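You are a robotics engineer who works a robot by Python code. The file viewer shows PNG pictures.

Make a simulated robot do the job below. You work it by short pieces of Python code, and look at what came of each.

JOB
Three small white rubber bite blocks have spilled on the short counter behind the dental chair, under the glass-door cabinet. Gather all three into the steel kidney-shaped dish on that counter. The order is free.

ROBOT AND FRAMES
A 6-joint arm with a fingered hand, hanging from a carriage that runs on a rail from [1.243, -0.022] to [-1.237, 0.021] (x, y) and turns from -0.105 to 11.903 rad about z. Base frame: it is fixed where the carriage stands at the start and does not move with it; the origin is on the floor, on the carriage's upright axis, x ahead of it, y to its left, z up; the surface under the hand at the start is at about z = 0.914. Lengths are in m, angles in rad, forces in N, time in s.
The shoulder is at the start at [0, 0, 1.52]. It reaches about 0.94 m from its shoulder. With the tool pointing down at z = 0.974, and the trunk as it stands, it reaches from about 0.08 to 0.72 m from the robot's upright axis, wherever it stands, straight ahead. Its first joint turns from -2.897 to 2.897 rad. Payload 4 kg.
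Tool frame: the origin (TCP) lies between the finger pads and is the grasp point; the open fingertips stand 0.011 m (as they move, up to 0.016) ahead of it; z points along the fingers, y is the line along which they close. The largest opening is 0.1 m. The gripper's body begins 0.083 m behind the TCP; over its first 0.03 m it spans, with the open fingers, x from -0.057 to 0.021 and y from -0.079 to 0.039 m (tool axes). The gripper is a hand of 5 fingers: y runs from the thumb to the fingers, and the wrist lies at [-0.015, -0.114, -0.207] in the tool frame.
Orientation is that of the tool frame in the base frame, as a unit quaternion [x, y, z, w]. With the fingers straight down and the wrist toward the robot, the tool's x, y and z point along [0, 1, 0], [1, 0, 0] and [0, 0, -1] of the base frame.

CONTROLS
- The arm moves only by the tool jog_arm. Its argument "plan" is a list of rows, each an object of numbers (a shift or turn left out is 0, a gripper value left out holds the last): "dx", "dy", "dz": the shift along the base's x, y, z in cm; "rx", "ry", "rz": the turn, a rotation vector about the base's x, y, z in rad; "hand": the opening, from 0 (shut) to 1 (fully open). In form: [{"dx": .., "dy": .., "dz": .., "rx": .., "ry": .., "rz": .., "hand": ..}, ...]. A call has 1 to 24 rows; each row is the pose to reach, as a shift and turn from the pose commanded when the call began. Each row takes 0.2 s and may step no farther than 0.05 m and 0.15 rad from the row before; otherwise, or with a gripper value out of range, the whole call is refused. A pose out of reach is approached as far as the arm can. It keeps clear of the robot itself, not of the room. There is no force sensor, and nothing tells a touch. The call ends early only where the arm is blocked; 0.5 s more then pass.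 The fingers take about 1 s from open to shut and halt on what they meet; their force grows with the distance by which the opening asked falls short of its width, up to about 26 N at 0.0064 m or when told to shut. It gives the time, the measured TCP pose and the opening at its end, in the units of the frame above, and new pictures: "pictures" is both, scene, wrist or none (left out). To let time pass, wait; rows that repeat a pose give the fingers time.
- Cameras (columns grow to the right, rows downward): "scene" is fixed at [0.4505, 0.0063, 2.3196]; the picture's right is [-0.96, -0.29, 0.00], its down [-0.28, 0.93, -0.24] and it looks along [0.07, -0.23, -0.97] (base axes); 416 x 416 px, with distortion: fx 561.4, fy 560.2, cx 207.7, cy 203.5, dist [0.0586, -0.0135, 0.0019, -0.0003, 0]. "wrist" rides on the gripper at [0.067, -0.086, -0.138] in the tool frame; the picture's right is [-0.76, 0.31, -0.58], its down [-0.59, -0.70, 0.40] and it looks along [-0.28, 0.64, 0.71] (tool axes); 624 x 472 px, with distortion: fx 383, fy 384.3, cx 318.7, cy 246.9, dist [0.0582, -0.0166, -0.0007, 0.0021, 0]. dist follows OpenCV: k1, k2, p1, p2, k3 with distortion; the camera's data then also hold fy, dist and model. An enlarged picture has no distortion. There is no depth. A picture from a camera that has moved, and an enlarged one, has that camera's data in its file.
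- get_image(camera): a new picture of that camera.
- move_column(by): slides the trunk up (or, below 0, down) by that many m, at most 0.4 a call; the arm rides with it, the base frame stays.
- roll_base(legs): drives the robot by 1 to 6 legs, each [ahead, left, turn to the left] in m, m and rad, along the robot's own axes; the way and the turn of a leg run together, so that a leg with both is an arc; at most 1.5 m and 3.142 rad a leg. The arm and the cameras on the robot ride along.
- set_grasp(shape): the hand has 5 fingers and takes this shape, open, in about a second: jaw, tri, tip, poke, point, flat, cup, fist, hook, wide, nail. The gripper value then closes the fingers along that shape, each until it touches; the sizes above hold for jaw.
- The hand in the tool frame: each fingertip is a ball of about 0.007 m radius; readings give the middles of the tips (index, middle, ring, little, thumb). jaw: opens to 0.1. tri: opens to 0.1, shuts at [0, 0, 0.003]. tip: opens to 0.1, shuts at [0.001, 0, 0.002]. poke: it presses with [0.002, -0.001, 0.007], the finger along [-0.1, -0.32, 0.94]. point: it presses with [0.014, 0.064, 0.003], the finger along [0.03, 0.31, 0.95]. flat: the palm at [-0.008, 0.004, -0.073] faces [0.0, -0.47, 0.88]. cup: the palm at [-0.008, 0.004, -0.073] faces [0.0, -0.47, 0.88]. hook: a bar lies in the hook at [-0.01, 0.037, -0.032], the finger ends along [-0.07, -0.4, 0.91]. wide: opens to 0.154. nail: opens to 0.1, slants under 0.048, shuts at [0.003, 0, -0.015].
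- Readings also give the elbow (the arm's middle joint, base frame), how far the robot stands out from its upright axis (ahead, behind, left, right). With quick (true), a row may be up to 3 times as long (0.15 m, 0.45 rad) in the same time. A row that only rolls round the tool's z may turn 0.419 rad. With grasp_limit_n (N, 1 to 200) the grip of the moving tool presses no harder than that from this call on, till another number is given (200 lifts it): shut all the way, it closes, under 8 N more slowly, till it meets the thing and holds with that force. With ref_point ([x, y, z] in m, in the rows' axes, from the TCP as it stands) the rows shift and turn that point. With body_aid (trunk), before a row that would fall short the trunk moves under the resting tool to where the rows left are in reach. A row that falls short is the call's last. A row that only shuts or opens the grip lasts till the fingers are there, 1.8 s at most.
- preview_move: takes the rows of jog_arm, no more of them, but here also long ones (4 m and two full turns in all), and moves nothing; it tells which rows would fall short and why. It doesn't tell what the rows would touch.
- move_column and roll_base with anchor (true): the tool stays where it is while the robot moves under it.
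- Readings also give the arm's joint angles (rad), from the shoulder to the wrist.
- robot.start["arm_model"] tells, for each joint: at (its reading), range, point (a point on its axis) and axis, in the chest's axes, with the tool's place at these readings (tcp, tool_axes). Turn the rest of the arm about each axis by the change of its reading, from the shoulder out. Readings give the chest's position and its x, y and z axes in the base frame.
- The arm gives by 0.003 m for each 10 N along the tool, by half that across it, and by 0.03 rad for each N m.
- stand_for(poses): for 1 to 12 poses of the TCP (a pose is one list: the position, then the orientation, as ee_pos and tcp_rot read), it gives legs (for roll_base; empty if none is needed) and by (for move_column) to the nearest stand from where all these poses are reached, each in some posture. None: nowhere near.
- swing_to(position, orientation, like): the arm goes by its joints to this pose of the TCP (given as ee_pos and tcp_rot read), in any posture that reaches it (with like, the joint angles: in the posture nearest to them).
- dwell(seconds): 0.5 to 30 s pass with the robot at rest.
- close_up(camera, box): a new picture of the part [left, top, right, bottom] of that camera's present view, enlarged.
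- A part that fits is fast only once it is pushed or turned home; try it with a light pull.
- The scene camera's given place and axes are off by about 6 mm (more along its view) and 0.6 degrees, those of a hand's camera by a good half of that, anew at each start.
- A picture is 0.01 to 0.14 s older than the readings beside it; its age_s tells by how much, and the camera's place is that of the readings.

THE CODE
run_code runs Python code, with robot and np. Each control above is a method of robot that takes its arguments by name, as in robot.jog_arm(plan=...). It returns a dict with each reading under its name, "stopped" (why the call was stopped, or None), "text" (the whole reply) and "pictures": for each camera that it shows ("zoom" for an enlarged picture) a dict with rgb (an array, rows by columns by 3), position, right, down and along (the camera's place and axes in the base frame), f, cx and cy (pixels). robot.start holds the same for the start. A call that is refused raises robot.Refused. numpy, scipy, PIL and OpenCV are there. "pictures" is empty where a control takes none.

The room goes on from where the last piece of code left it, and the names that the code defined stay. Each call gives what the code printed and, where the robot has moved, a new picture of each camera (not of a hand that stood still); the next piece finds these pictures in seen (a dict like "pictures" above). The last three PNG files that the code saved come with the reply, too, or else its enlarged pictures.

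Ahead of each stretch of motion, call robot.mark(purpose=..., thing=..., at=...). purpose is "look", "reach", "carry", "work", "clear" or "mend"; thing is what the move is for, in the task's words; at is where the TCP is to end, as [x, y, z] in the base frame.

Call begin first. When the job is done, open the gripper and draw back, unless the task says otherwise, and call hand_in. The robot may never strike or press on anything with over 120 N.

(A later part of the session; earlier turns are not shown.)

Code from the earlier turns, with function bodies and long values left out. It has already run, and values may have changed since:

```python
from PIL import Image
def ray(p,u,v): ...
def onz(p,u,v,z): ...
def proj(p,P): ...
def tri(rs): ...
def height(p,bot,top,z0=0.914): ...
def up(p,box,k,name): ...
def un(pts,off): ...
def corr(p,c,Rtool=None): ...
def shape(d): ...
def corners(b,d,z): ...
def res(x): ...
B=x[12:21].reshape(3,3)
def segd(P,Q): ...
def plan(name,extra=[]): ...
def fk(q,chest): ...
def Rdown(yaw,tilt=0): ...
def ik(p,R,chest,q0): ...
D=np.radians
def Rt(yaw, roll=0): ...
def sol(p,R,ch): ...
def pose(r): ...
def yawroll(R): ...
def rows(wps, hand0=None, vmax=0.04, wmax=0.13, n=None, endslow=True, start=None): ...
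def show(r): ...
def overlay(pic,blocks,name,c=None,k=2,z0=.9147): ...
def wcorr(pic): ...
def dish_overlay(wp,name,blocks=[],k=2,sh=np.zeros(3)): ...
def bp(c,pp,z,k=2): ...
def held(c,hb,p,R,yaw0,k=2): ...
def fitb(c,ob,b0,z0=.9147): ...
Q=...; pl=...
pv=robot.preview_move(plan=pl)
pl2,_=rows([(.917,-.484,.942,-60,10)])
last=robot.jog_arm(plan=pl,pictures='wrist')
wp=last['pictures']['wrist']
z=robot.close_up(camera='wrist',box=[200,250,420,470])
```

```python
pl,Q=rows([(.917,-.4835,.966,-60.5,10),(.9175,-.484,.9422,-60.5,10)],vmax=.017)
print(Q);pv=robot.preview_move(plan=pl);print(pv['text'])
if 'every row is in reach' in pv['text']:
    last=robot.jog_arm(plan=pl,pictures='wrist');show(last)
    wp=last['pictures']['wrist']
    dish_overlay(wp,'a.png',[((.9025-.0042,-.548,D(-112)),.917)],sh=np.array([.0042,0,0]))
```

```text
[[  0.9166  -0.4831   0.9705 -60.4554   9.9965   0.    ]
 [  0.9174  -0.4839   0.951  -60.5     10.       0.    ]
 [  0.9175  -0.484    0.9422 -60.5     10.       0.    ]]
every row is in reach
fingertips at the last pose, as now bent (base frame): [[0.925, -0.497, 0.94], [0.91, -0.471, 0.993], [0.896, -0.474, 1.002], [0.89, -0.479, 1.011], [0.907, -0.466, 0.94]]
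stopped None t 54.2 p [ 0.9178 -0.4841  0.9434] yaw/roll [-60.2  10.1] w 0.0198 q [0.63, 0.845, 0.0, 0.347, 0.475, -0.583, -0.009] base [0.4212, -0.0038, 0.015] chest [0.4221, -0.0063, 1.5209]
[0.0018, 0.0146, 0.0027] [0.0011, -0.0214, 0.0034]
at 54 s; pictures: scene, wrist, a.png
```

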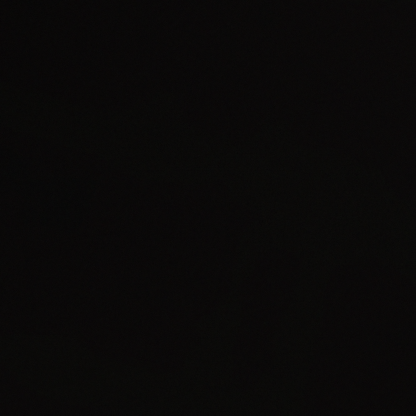

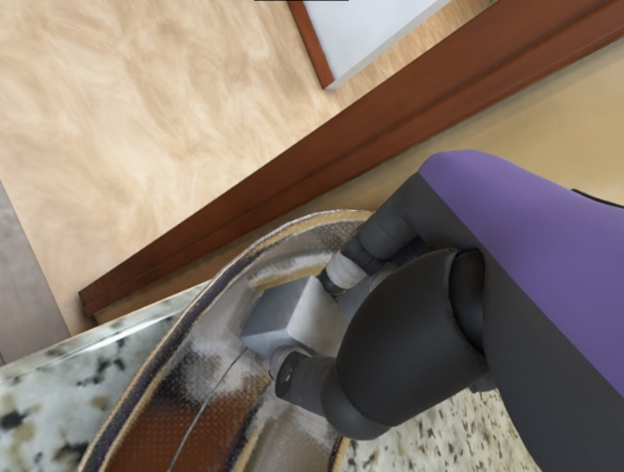

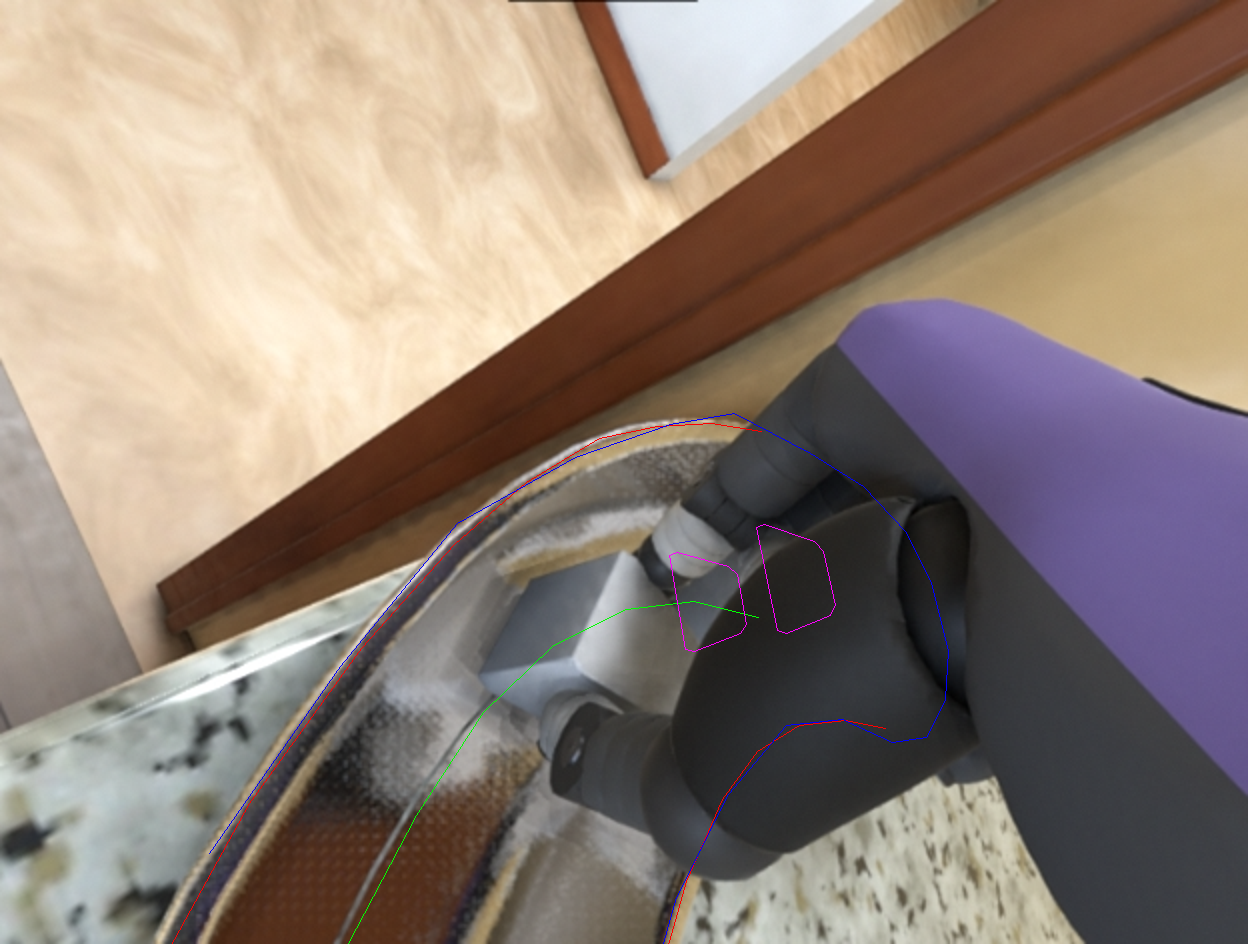

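```python
robot.mark(purpose='clear',thing='second bite block in the dish',at=[0.905,-0.476,0.992])
p,R=pose(last)
last=robot.jog_arm(plan=[{'dz':-.1,'hand':.42}],pictures='wrist');show(last)
```

```text
stopped None t 54.9 p [ 0.9167 -0.484   0.9419] yaw/roll [-60.2  10.1] w 0.0241 q [0.632, 0.838, 0.0, 0.361, 0.476, -0.59, -0.014] base [0.4212, -0.0038, 0.015] chest [0.4221, -0.0063, 1.5209]
[0.0001, 0.0183, 0.0038] [0.0011, -0.0229, 0.0034]
at 55 s; pictures: scene, wrist
```

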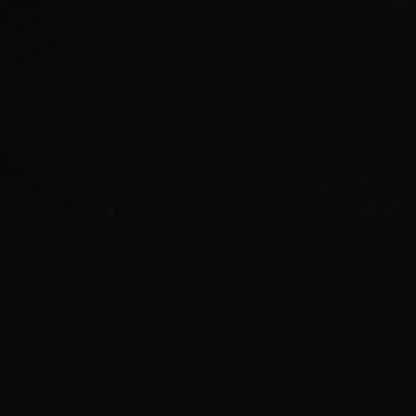

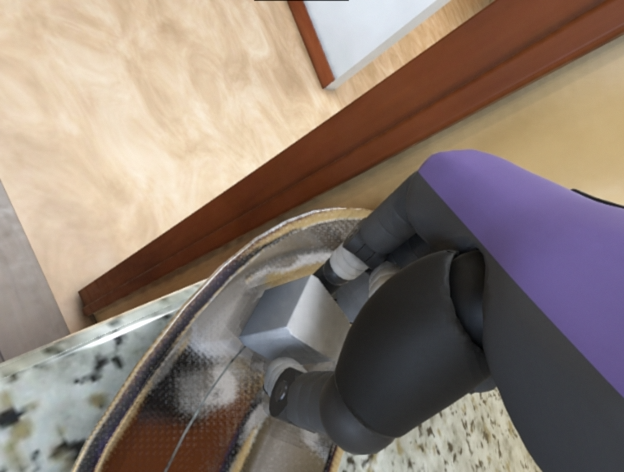

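```python
g=robot.get_image(camera='wrist');Image.fromarray(g['pictures']['wrist']['rgb']).save('b.png')
p,R=pose(last)
pl,Q=rows([(p[0]-.001,p[1]+.001,.972,-60,10),(.895,-.47,.997,-58,10),(.79,-.402,1.003,-47,10),(.737,-.31,1.003,-28,10),(.738,-.235,.99,-12,10),(.745,-.206,.972,-6,10)],vmax=.036)
for row,q in zip(pl,Q): row['hand']=.42 if q[0]>.88 else .66
print(Q,[r_['hand'] for r_ in pl]);pv=robot.preview_move(plan=pl);print(pv['text'])
```

```text
[[  0.9165  -0.4838   0.9554 -60.1781  10.042    0.    ]
 [  0.9139  -0.4818   0.9786 -59.7948  10.       0.    ]
 [  0.8893  -0.4665   0.9978 -57.4558  10.       0.    ]
 [  0.8592  -0.4497   1.0007 -54.858   10.       0.    ]
 [  0.8261  -0.4305   1.0023 -51.8193  10.       0.    ]
 [  0.7967  -0.4087   1.003  -48.1671  10.       0.    ]
 [  0.7731  -0.3829   1.003  -43.3667  10.       0.    ]
 [  0.7506  -0.3518   1.003  -36.8924  10.       0.    ]
 [  0.7377  -0.3185   1.003  -29.7917  10.       0.    ]
 [  0.7371  -0.2844   1.0011 -22.5522  10.       0.    ]
 [  0.7376  -0.249    0.994  -14.9575  10.       0.    ]
 [  0.7393  -0.2249   0.9855  -9.897   10.       0.    ]
 [  0.7431  -0.2117   0.9765  -7.1648  10.       0.    ]
 [  0.745   -0.206    0.972   -6.      10.       0.    ]] [0.42, 0.42, 0.42, 0.66, 0.66, 0.66, 0.66, 0.66, 0.66, 0.66, 0.66, 0.66, 0.66, 0.66]
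every row is in reach
fingertips at the last pose, as now bent (base frame): [[0.772, -0.21, 0.969], [0.73, -0.205, 1.015], [0.724, -0.218, 1.026], [0.725, -0.226, 1.036], [0.715, -0.202, 0.97]]
at 55 s; pictures: scene, wrist, b.png
```

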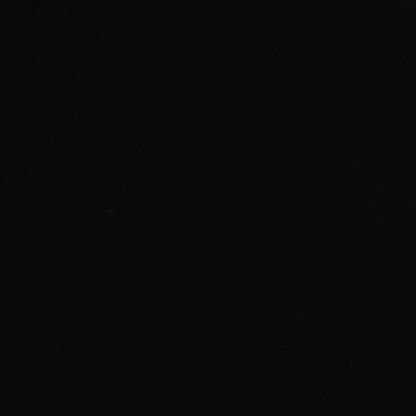

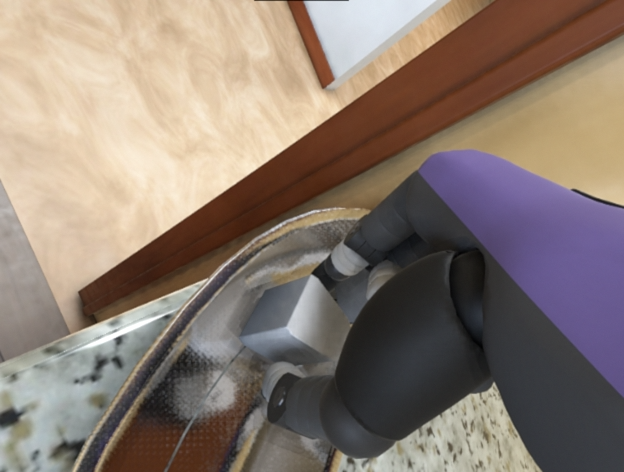

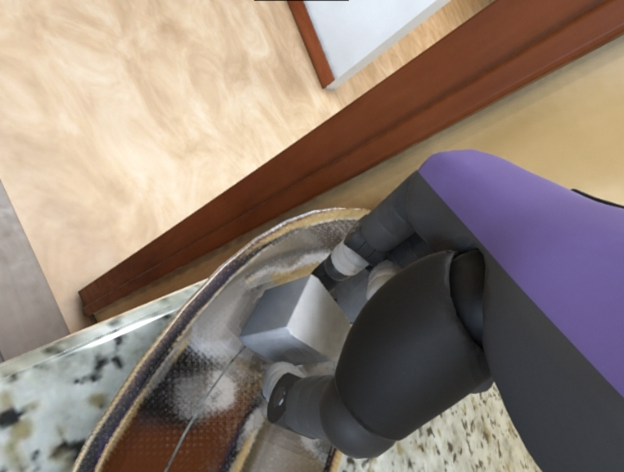

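```python
robot.mark(purpose='reach',thing='third white bite block',at=[0.745,-0.202,0.938])
last=robot.jog_arm(plan=pl,pictures='wrist');show(last)
wp=last['pictures']['wrist'];overlay(wp,B[2:],'a.png',wcorr(wp))
z=robot.close_up(camera='wrist',box=[160,230,380,450]);Image.fromarray(z['pictures']['zoom']['rgb']).save('b.png')
```

```text
stopped None t 58.5 p [ 0.7446 -0.2074  0.9734] yaw/roll [-6.2 10.1] w 0.067 q [0.866, -0.229, 0.0, 2.012, -0.696, -1.079, -0.066] base [0.4212, -0.0038, 0.015] chest [0.4221, -0.0064, 1.5209]
[-0.0006, 0.0397, 0.0036] [-0.0008, -0.0413, 0.0032]
at 58 s; pictures: scene, wrist, a.png, b.png
```

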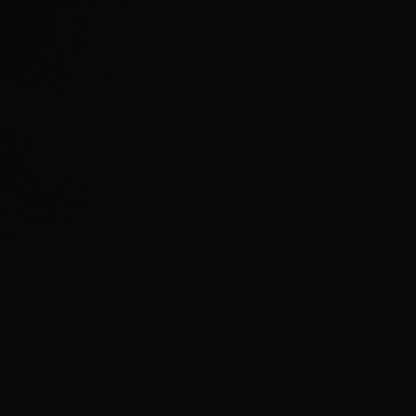

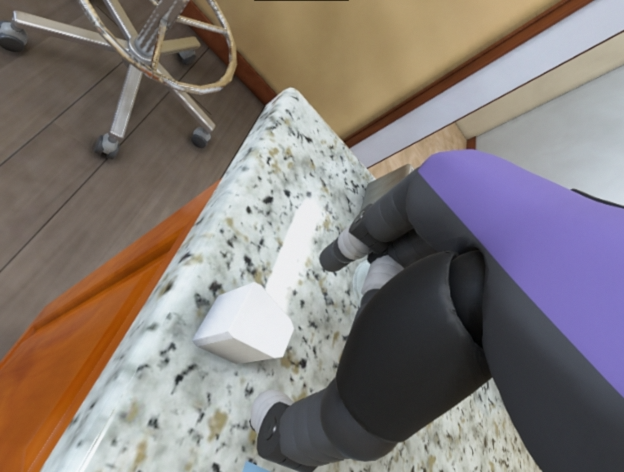

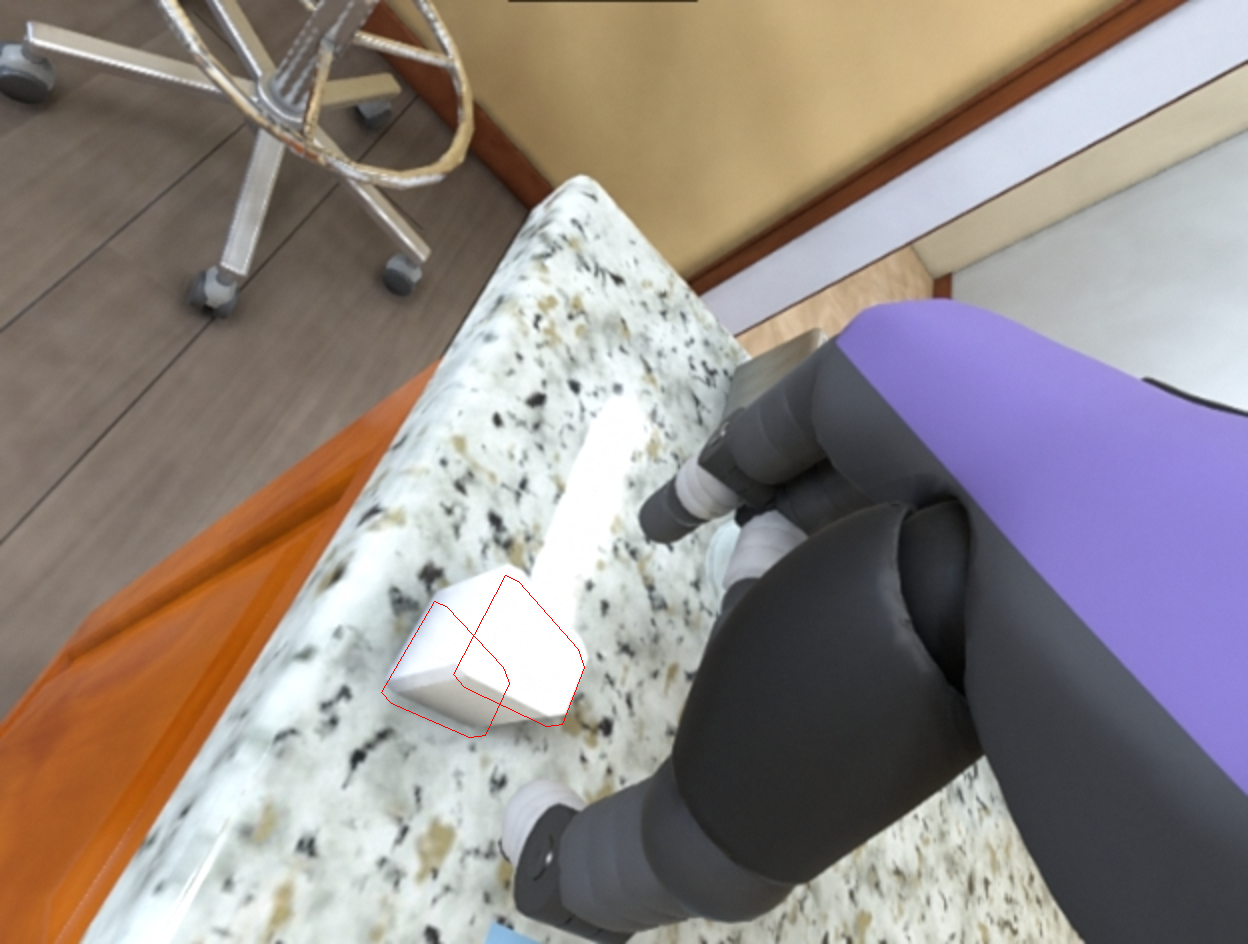

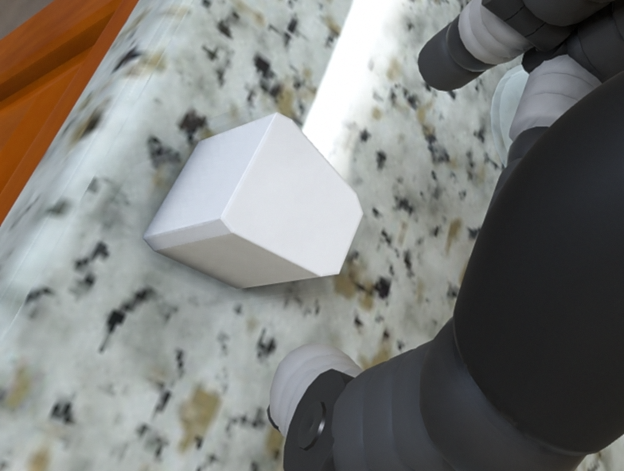

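```python
zp=z['pictures']['zoom'];c=corr(zp,wcorr(zp))
b3=fitb(c,[(7,1,(220,218)),(6,1,(231,233)),(5,1,(321,276)),(4,1,(339,274)),(3,1,(364,214)),(0,1,(276,112)),(7,0,(143,236)),(6,0,(154,250)),(0,0,(200,141))],B[2])
yw=np.degrees(b3[2])+90
tg=b3[:2]+.003*np.array([np.cos(D(yw)),np.sin(D(yw))])+[0,.0005];print(tg,yw)
pl,Q=rows([(tg[0],tg[1]-.0005,.957,yw,10,.53),(tg[0],tg[1],.938,yw,10,.45)],hand0=.66,vmax=.015)
print(Q);pv=robot.preview_move(plan=pl);print(pv['text'])
if 'every row is in reach' in pv['text']:
    last=robot.jog_arm(plan=pl,pictures='wrist');show(last)
    wp=last['pictures']['wrist'];overlay(wp,[b3],'a.png',wcorr(wp))
```

```text
block [ 0.7433 -0.2018] -95.77684293887313 [ 1. -0.  2. -1. -1. -1. -2. -1. -3. -1.  1.  2.  1.  1.  0.  0.  0.  1.]
[ 0.7463 -0.2016] -5.776842938873131
[[ 0.7461 -0.2028  0.9614 -5.8219 10.0134  0.5579]
 [ 0.7463 -0.2017  0.9454 -5.7768 10.      0.4737]
 [ 0.7463 -0.2016  0.938  -5.7768 10.      0.45  ]]
every row is in reach
fingertips at the last pose, as now bent (base frame): [[0.787, -0.205, 0.934], [0.735, -0.203, 0.97], [0.729, -0.214, 0.982], [0.729, -0.223, 0.99], [0.706, -0.197, 0.934]]
stopped None t 59.6 p [ 0.7469 -0.2005  0.9371] yaw/roll [-5.8  9.7] w 0.0484 q [0.817, -0.246, 0.0, 1.911, -0.543, -0.99, -0.197] base [0.4212, -0.0038, 0.015] chest [0.4221, -0.0064, 1.5209]
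[0.0, 0.0297, 0.0044] [0.0001, -0.0327, 0.0024]
at 60 s; pictures: scene, wrist, a.png
```

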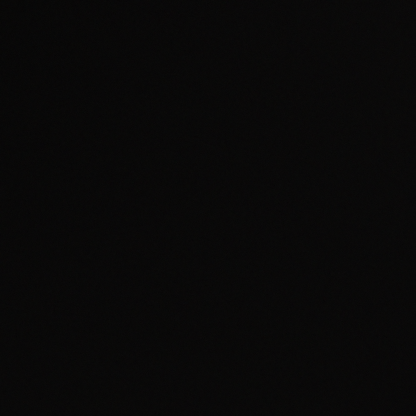

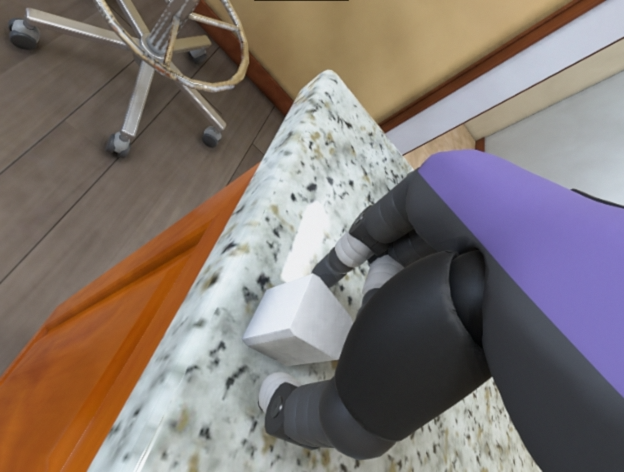

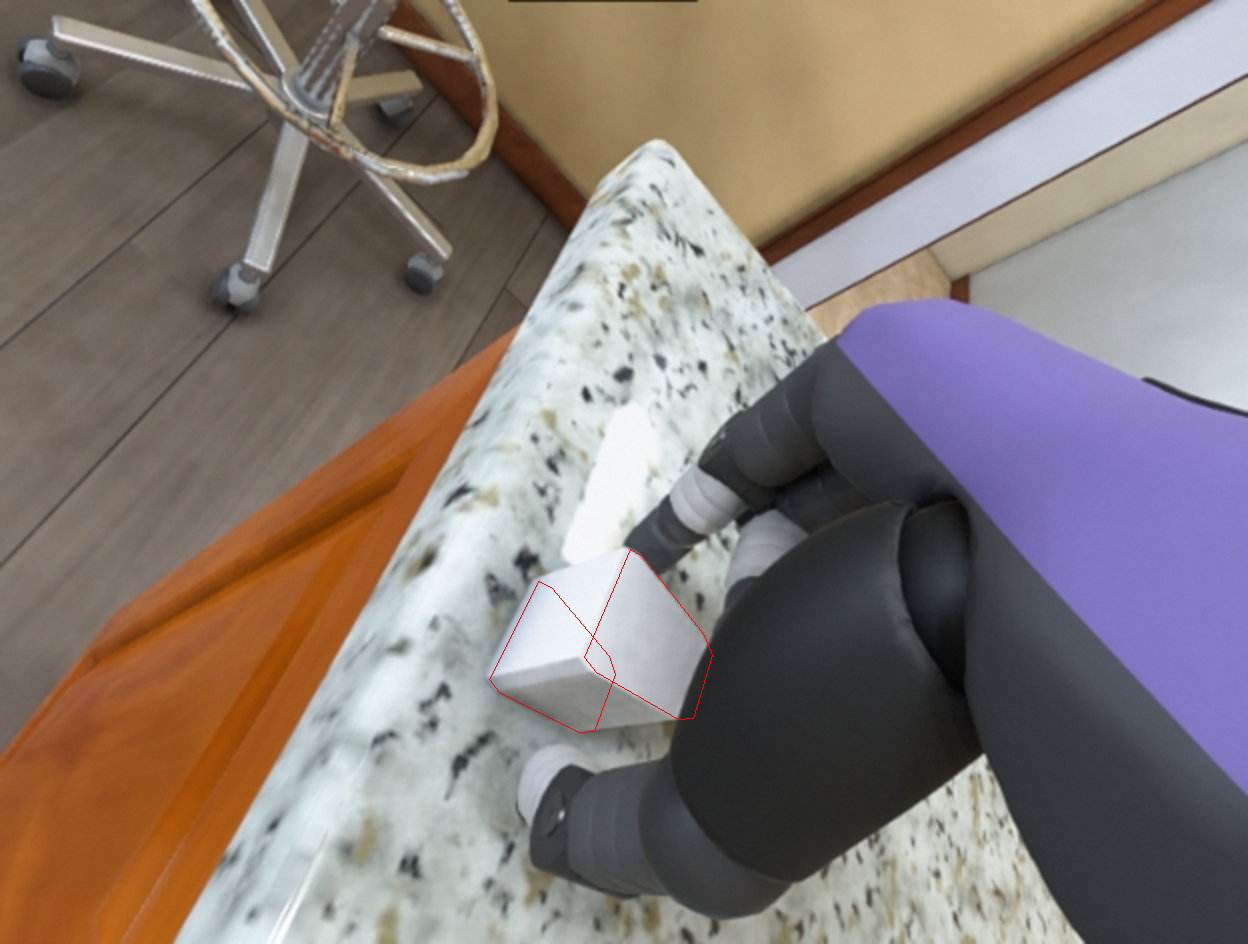

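```python
last=robot.jog_arm(plan=[{'hand':0}],grasp_limit_n=10,pictures='wrist');show(last);print(last['fingertips'])
z=robot.close_up(camera='wrist',box=[200,250,420,470])
```

```text
stopped None t 61.7 p [ 0.7467 -0.2004  0.9371] yaw/roll [-5.8  9.7] w 0.0238 q [0.817, -0.248, 0.0, 1.913, -0.543, -0.99, -0.197] base [0.4212, -0.0038, 0.015] chest [0.4221, -0.0063, 1.5209]
[0.0003, 0.0171, 0.0031] [0.0003, -0.0187, 0.0026]
[[0.0003, 0.0171, 0.0031], [-0.0093, -0.0146, -0.0386], [-0.0225, -0.0176, -0.0478], [-0.0323, -0.0184, -0.0555], [0.0003, -0.0187, 0.0026]]
at 62 s; pictures: scene, wrist, 078_zoom.png
```

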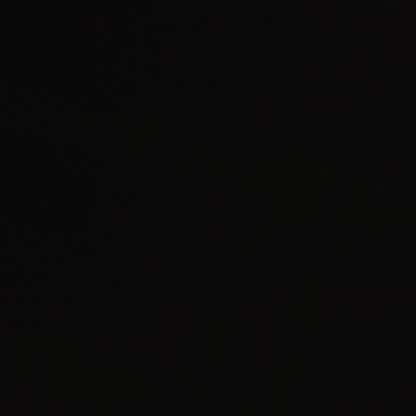

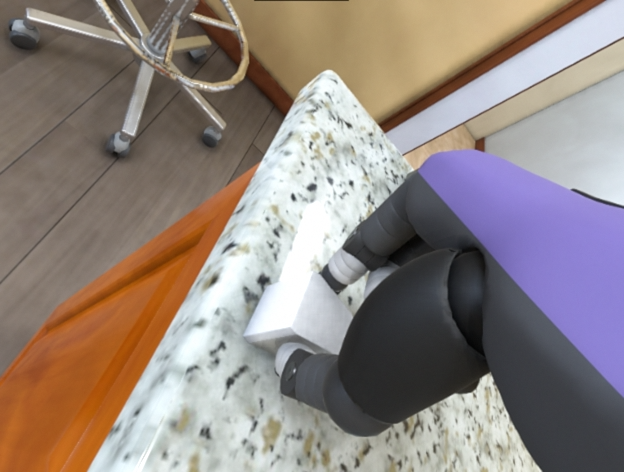

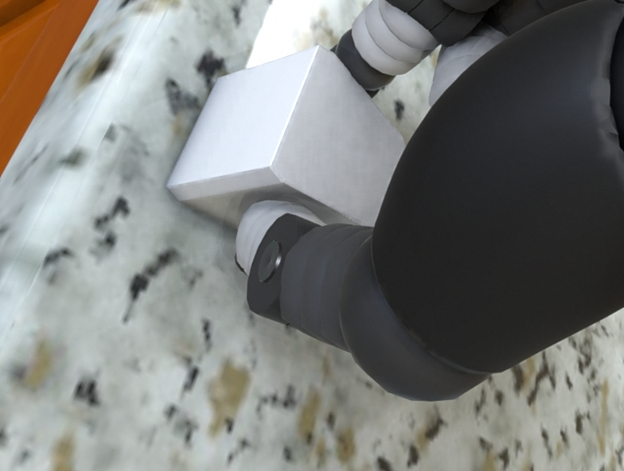

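```python
robot.mark(purpose='carry',thing='third bite block into the steel kidney dish',at=[0.900,-0.427,0.940])
pl,Q=rows([(.746,-.206,.965,-7,9.7),(.745,-.27,1.0,-19,9.7),(.765,-.36,1.006,-38,9.7),(.83,-.41,1.002,-51,9.7),(.897,-.426,.987,-57,9.7)],vmax=.036)
print(Q);pv=robot.preview_move(plan=pl);print(pv['text'])
if 'every row is in reach' in pv['text']:
    last=robot.jog_arm(plan=pl,pictures='wrist');show(last)
    wp=last['pictures']['wrist']
    dish_overlay(wp,'a.png',[((.9025-.0042,-.548,D(-112)),.917),((.9155-.0042,-.4815,D(-150)),.917)],sh=np.array([.0042,0,0]))
```

```text
[[  0.7464  -0.2019   0.9512  -6.1373   9.6892   0.    ]
 [  0.7458  -0.2104   0.9717  -7.867    9.7      0.    ]
 [  0.7452  -0.243    0.9925 -13.8728   9.7      0.    ]
 [  0.7453  -0.2799   1.0012 -20.9706   9.7      0.    ]
 [  0.7512  -0.3179   1.0044 -28.7261   9.7      0.    ]
 [  0.7621  -0.3531   1.0059 -36.3894   9.7      0.    ]
 [  0.7812  -0.3805   1.0054 -42.9775   9.7      0.    ]
 [  0.814   -0.4028   1.0033 -48.8162   9.7      0.    ]
 [  0.8471  -0.416    0.9996 -53.0124   9.7      0.    ]
 [  0.8731  -0.423    0.9936 -55.4574   9.7      0.    ]
 [  0.8895  -0.4254   0.9891 -56.5921   9.7      0.    ]
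 [  0.897   -0.426    0.987  -57.       9.7      0.    ]]
every row is in reach
fingertips at the last pose, as now bent (base frame): [[0.906, -0.441, 0.984], [0.887, -0.415, 1.027], [0.875, -0.419, 1.037], [0.869, -0.423, 1.047], [0.886, -0.41, 0.984]]
stopped None t 64.6 p [ 0.8978 -0.426   0.9872] yaw/roll [-56.9   9.9] w 0.0227 q [0.546, 0.531, 0.0, 1.084, 0.721, -0.942, -0.325] base [0.4212, -0.0038, 0.015] chest [0.422, -0.0063, 1.5209]
[0.0003, 0.0171, 0.0031] [0.0004, -0.0183, 0.0038]
at 65 s; pictures: scene, wrist, a.png
```

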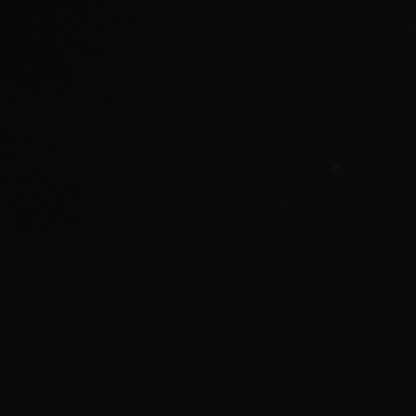

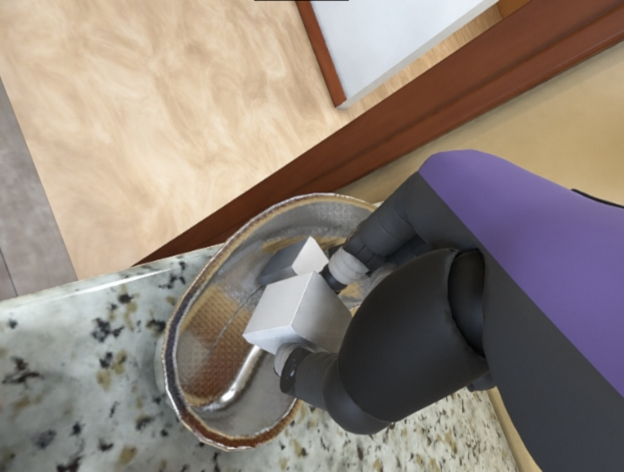

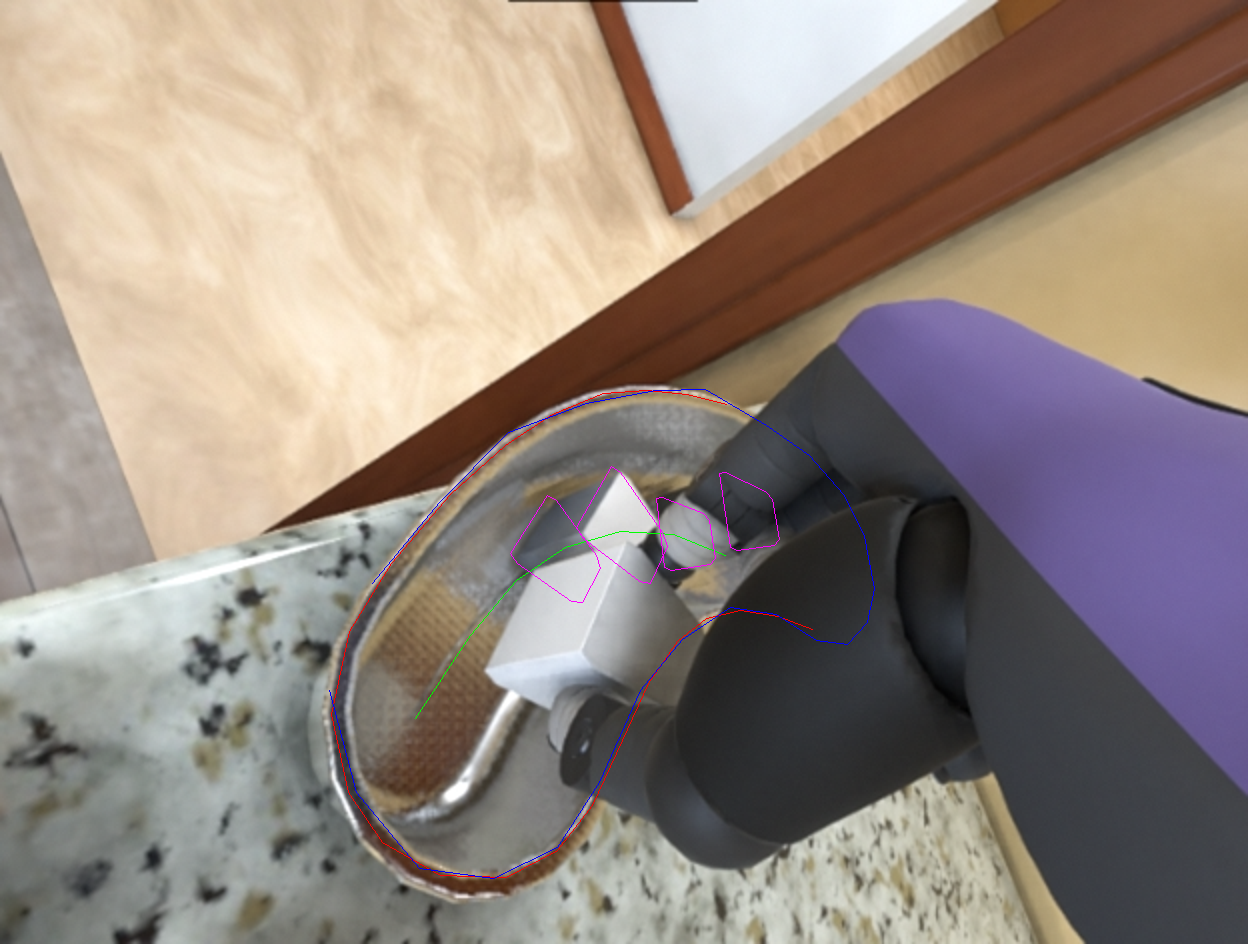

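```python
pl,Q=rows([(.8995,-.4275,.965,-57,9.8),(.9,-.428,.9402,-57,9.8)],vmax=.017)
print(Q);pv=robot.preview_move(plan=pl);print(pv['text'])
if 'every row is in reach' in pv['text']:
    last=robot.jog_arm(plan=pl,pictures='wrist');show(last)
```

```text
[[  0.8987  -0.4268   0.9776 -56.9579   9.8312   0.    ]
 [  0.8997  -0.4277   0.9582 -57.       9.8      0.    ]
 [  0.9     -0.428    0.9458 -57.       9.8      0.    ]
 [  0.9     -0.428    0.9402 -57.       9.8      0.    ]]
every row is in reach
fingertips at the last pose, as now bent (base frame): [[0.908, -0.443, 0.937], [0.891, -0.415, 0.99], [0.878, -0.419, 0.998], [0.872, -0.425, 1.007], [0.889, -0.413, 0.937]]
stopped None t 65.7 p [ 0.8987 -0.4301  0.9427] yaw/roll [-57.    9.5] w 0.0187 q [0.567, 0.543, 0.0, 0.908, 0.579, -0.805, -0.164] base [0.4212, -0.0038, 0.015] chest [0.4221, -0.0065, 1.521]
[0.0003, 0.0172, 0.0028] [-0.0005, -0.0183, 0.0037]
at 66 s; pictures: scene, wrist
```

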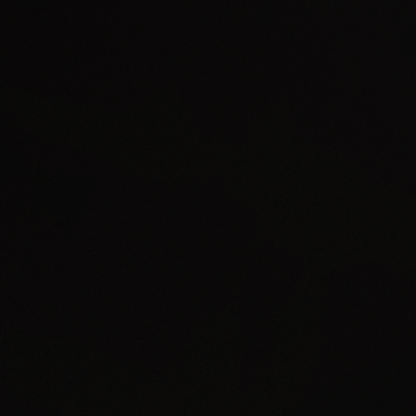

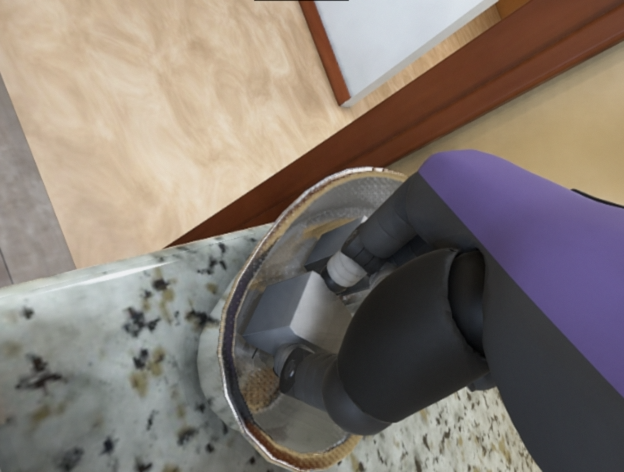

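```python
robot.mark(purpose='clear',thing='third bite block in the dish',at=[0.79,-0.42,1.025])
last=robot.jog_arm(plan=[{'hand':.40}],pictures='wrist');show(last)
p,R=pose(last);wp=last['pictures']['wrist']
def camat(p2,R2):
    M=R2@R.T;q=dict(wp);q['position']=p2+M@(wp['position']-p)
    for k in('right','down','along'):q[k]=M@wp[k]
    return q
for P2,yw in(((.79,-.42,1.025),-50),((.80,-.42,1.025),-60),((.78,-.40,1.025),-45)):
    cm=camat(np.array(P2),Rt(yw,10));print(P2,yw,[proj(cm,b).round() for b in([.9025,-.548,.949],[.9155,-.4815,.949],[.898,-.428,.949],[.835,-.305,.97])])
```

```text
stopped None t 67.2 p [ 0.899  -0.4281  0.9397] yaw/roll [-57.    9.5] w 0.0409 q [0.565, 0.543, 0.0, 0.906, 0.579, -0.805, -0.164] base [0.4212, -0.0038, 0.015] chest [0.4221, -0.0063, 1.5209]
[-0.0002, 0.0279, 0.0037] [-0.0006, -0.0278, 0.003]
(0.79, -0.42, 1.025) -50 [array([310., 170.]), array([244., 150.]), array([183., 171.]), array([-91., 315.])]
(0.8, -0.42, 1.025) -60 [array([290., 157.]), array([220., 150.]), array([160., 186.]), array([-93., 417.])]
(0.78, -0.4, 1.025) -45 [array([333., 174.]), array([274., 150.]), array([221., 162.]), array([ -1., 250.])]
at 67 s; pictures: scene, wrist
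```

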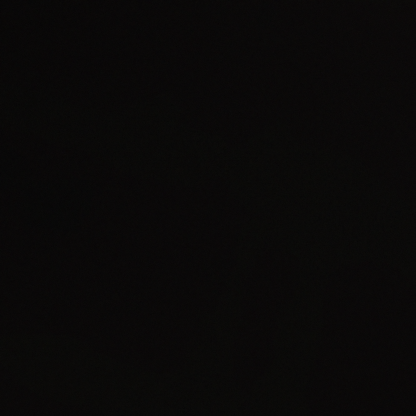

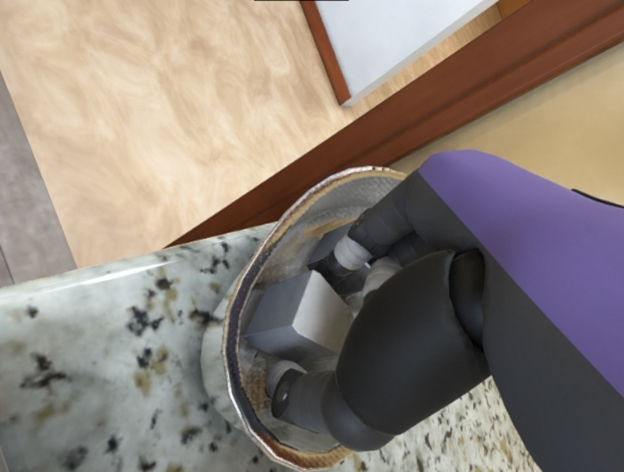

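```python
robot.mark(purpose='clear',thing='steel kidney dish with the three bite blocks',at=[0.75,-0.375,1.04])
pl,Q=rows([(p[0],p[1],.974,-57,9.5),(.878,-.424,1.006,-55,10),(.81,-.405,1.03,-47,10),(.75,-.375,1.04,-38,10)],vmax=.033)
for row,q in zip(pl,Q): row['hand']=.40 if q[2]<.995 else 1.0
print(Q,[r_['hand'] for r_ in pl]);pv=robot.preview_move(plan=pl);print(pv['text'])
if 'every row is in reach' in pv['text']:
    last=robot.jog_arm(plan=pl,pictures='wrist');show(last)
    wp=robot.get_image(camera='wrist')['pictures']['wrist']
    dish_overlay(wp,'a.png',[],sh=np.array([.0042,0,0]))
    c=corr(wp,wcorr(wp));print('bottle top expected',proj(c,[.835,-.3055,.9913]),'box',proj(c,[.901,-.2968,.9594]))
    z=robot.close_up(camera='wrist',box=[200,70,420,250]);Image.fromarray(z['pictures']['zoom']['rgb']).save('b.png')
```

```text
[[  0.899   -0.4281   0.952  -56.9922   9.5027   0.    ]
 [  0.899   -0.4281   0.9747 -56.9988   9.5005   0.    ]
 [  0.8811  -0.4246   1.0036 -55.3055   9.9819   0.    ]
 [  0.8542  -0.4183   1.0179 -52.4034  10.       0.    ]
 [  0.8215  -0.4089   1.0274 -48.4796  10.       0.    ]
 [  0.7911  -0.3972   1.034  -44.3916  10.       0.    ]
 [  0.769   -0.386    1.0379 -41.0645  10.       0.    ]
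 [  0.7558  -0.3785   1.0395 -38.9593  10.       0.    ]
 [  0.75    -0.375    1.04   -38.      10.       0.    ]] [0.4, 0.4, 1.0, 1.0, 1.0, 1.0, 1.0, 1.0, 1.0]
every row is in reach
fingertips at the last pose, as now bent (base frame): [[0.772, -0.393, 1.036], [0.738, -0.369, 1.075], [0.728, -0.376, 1.086], [0.723, -0.384, 1.095], [0.728, -0.358, 1.037]]
stopped None t 69.5 p [ 0.7506 -0.3748  1.0407] yaw/roll [-38.2  10.4] w 0.0986 q [0.785, 0.072, 0.0, 1.906, 0.312, -1.302, -0.492] base [0.4212, -0.0038, 0.015] chest [0.4221, -0.0064, 1.5209]
[0.0, 0.0546, -0.0017] [0.0001, -0.0584, 0.0028]
bottle top expected [ 96.7446 158.2915] box [54.6546 65.1892]
at 70 s; pictures: scene, wrist, a.png, b.png
```

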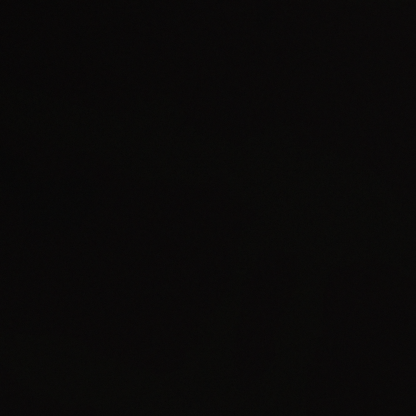

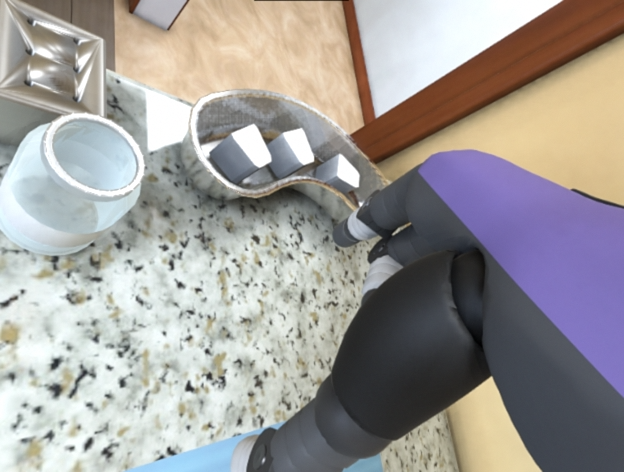

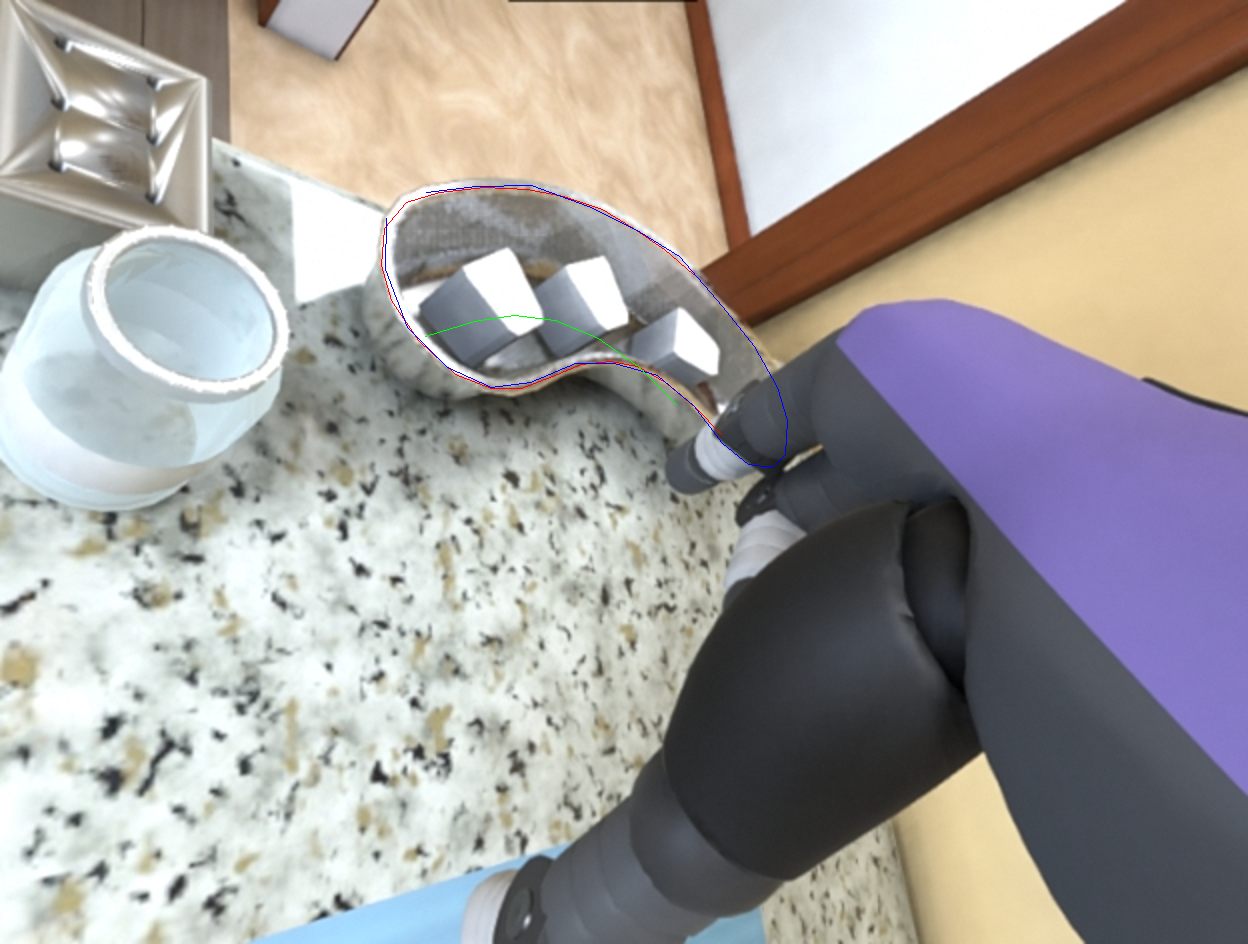

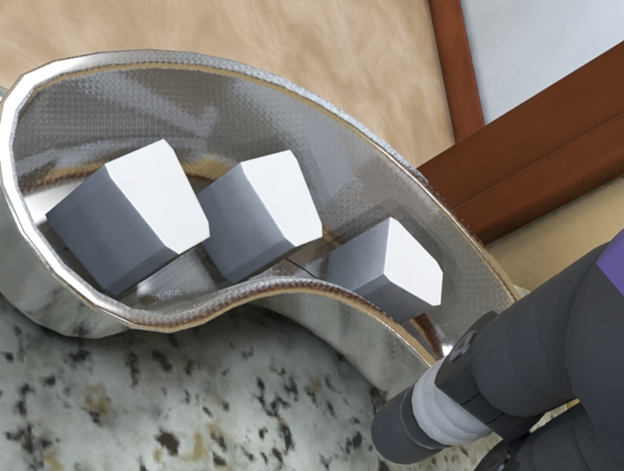

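Request:
hand_in()

```text
Handed in.
```

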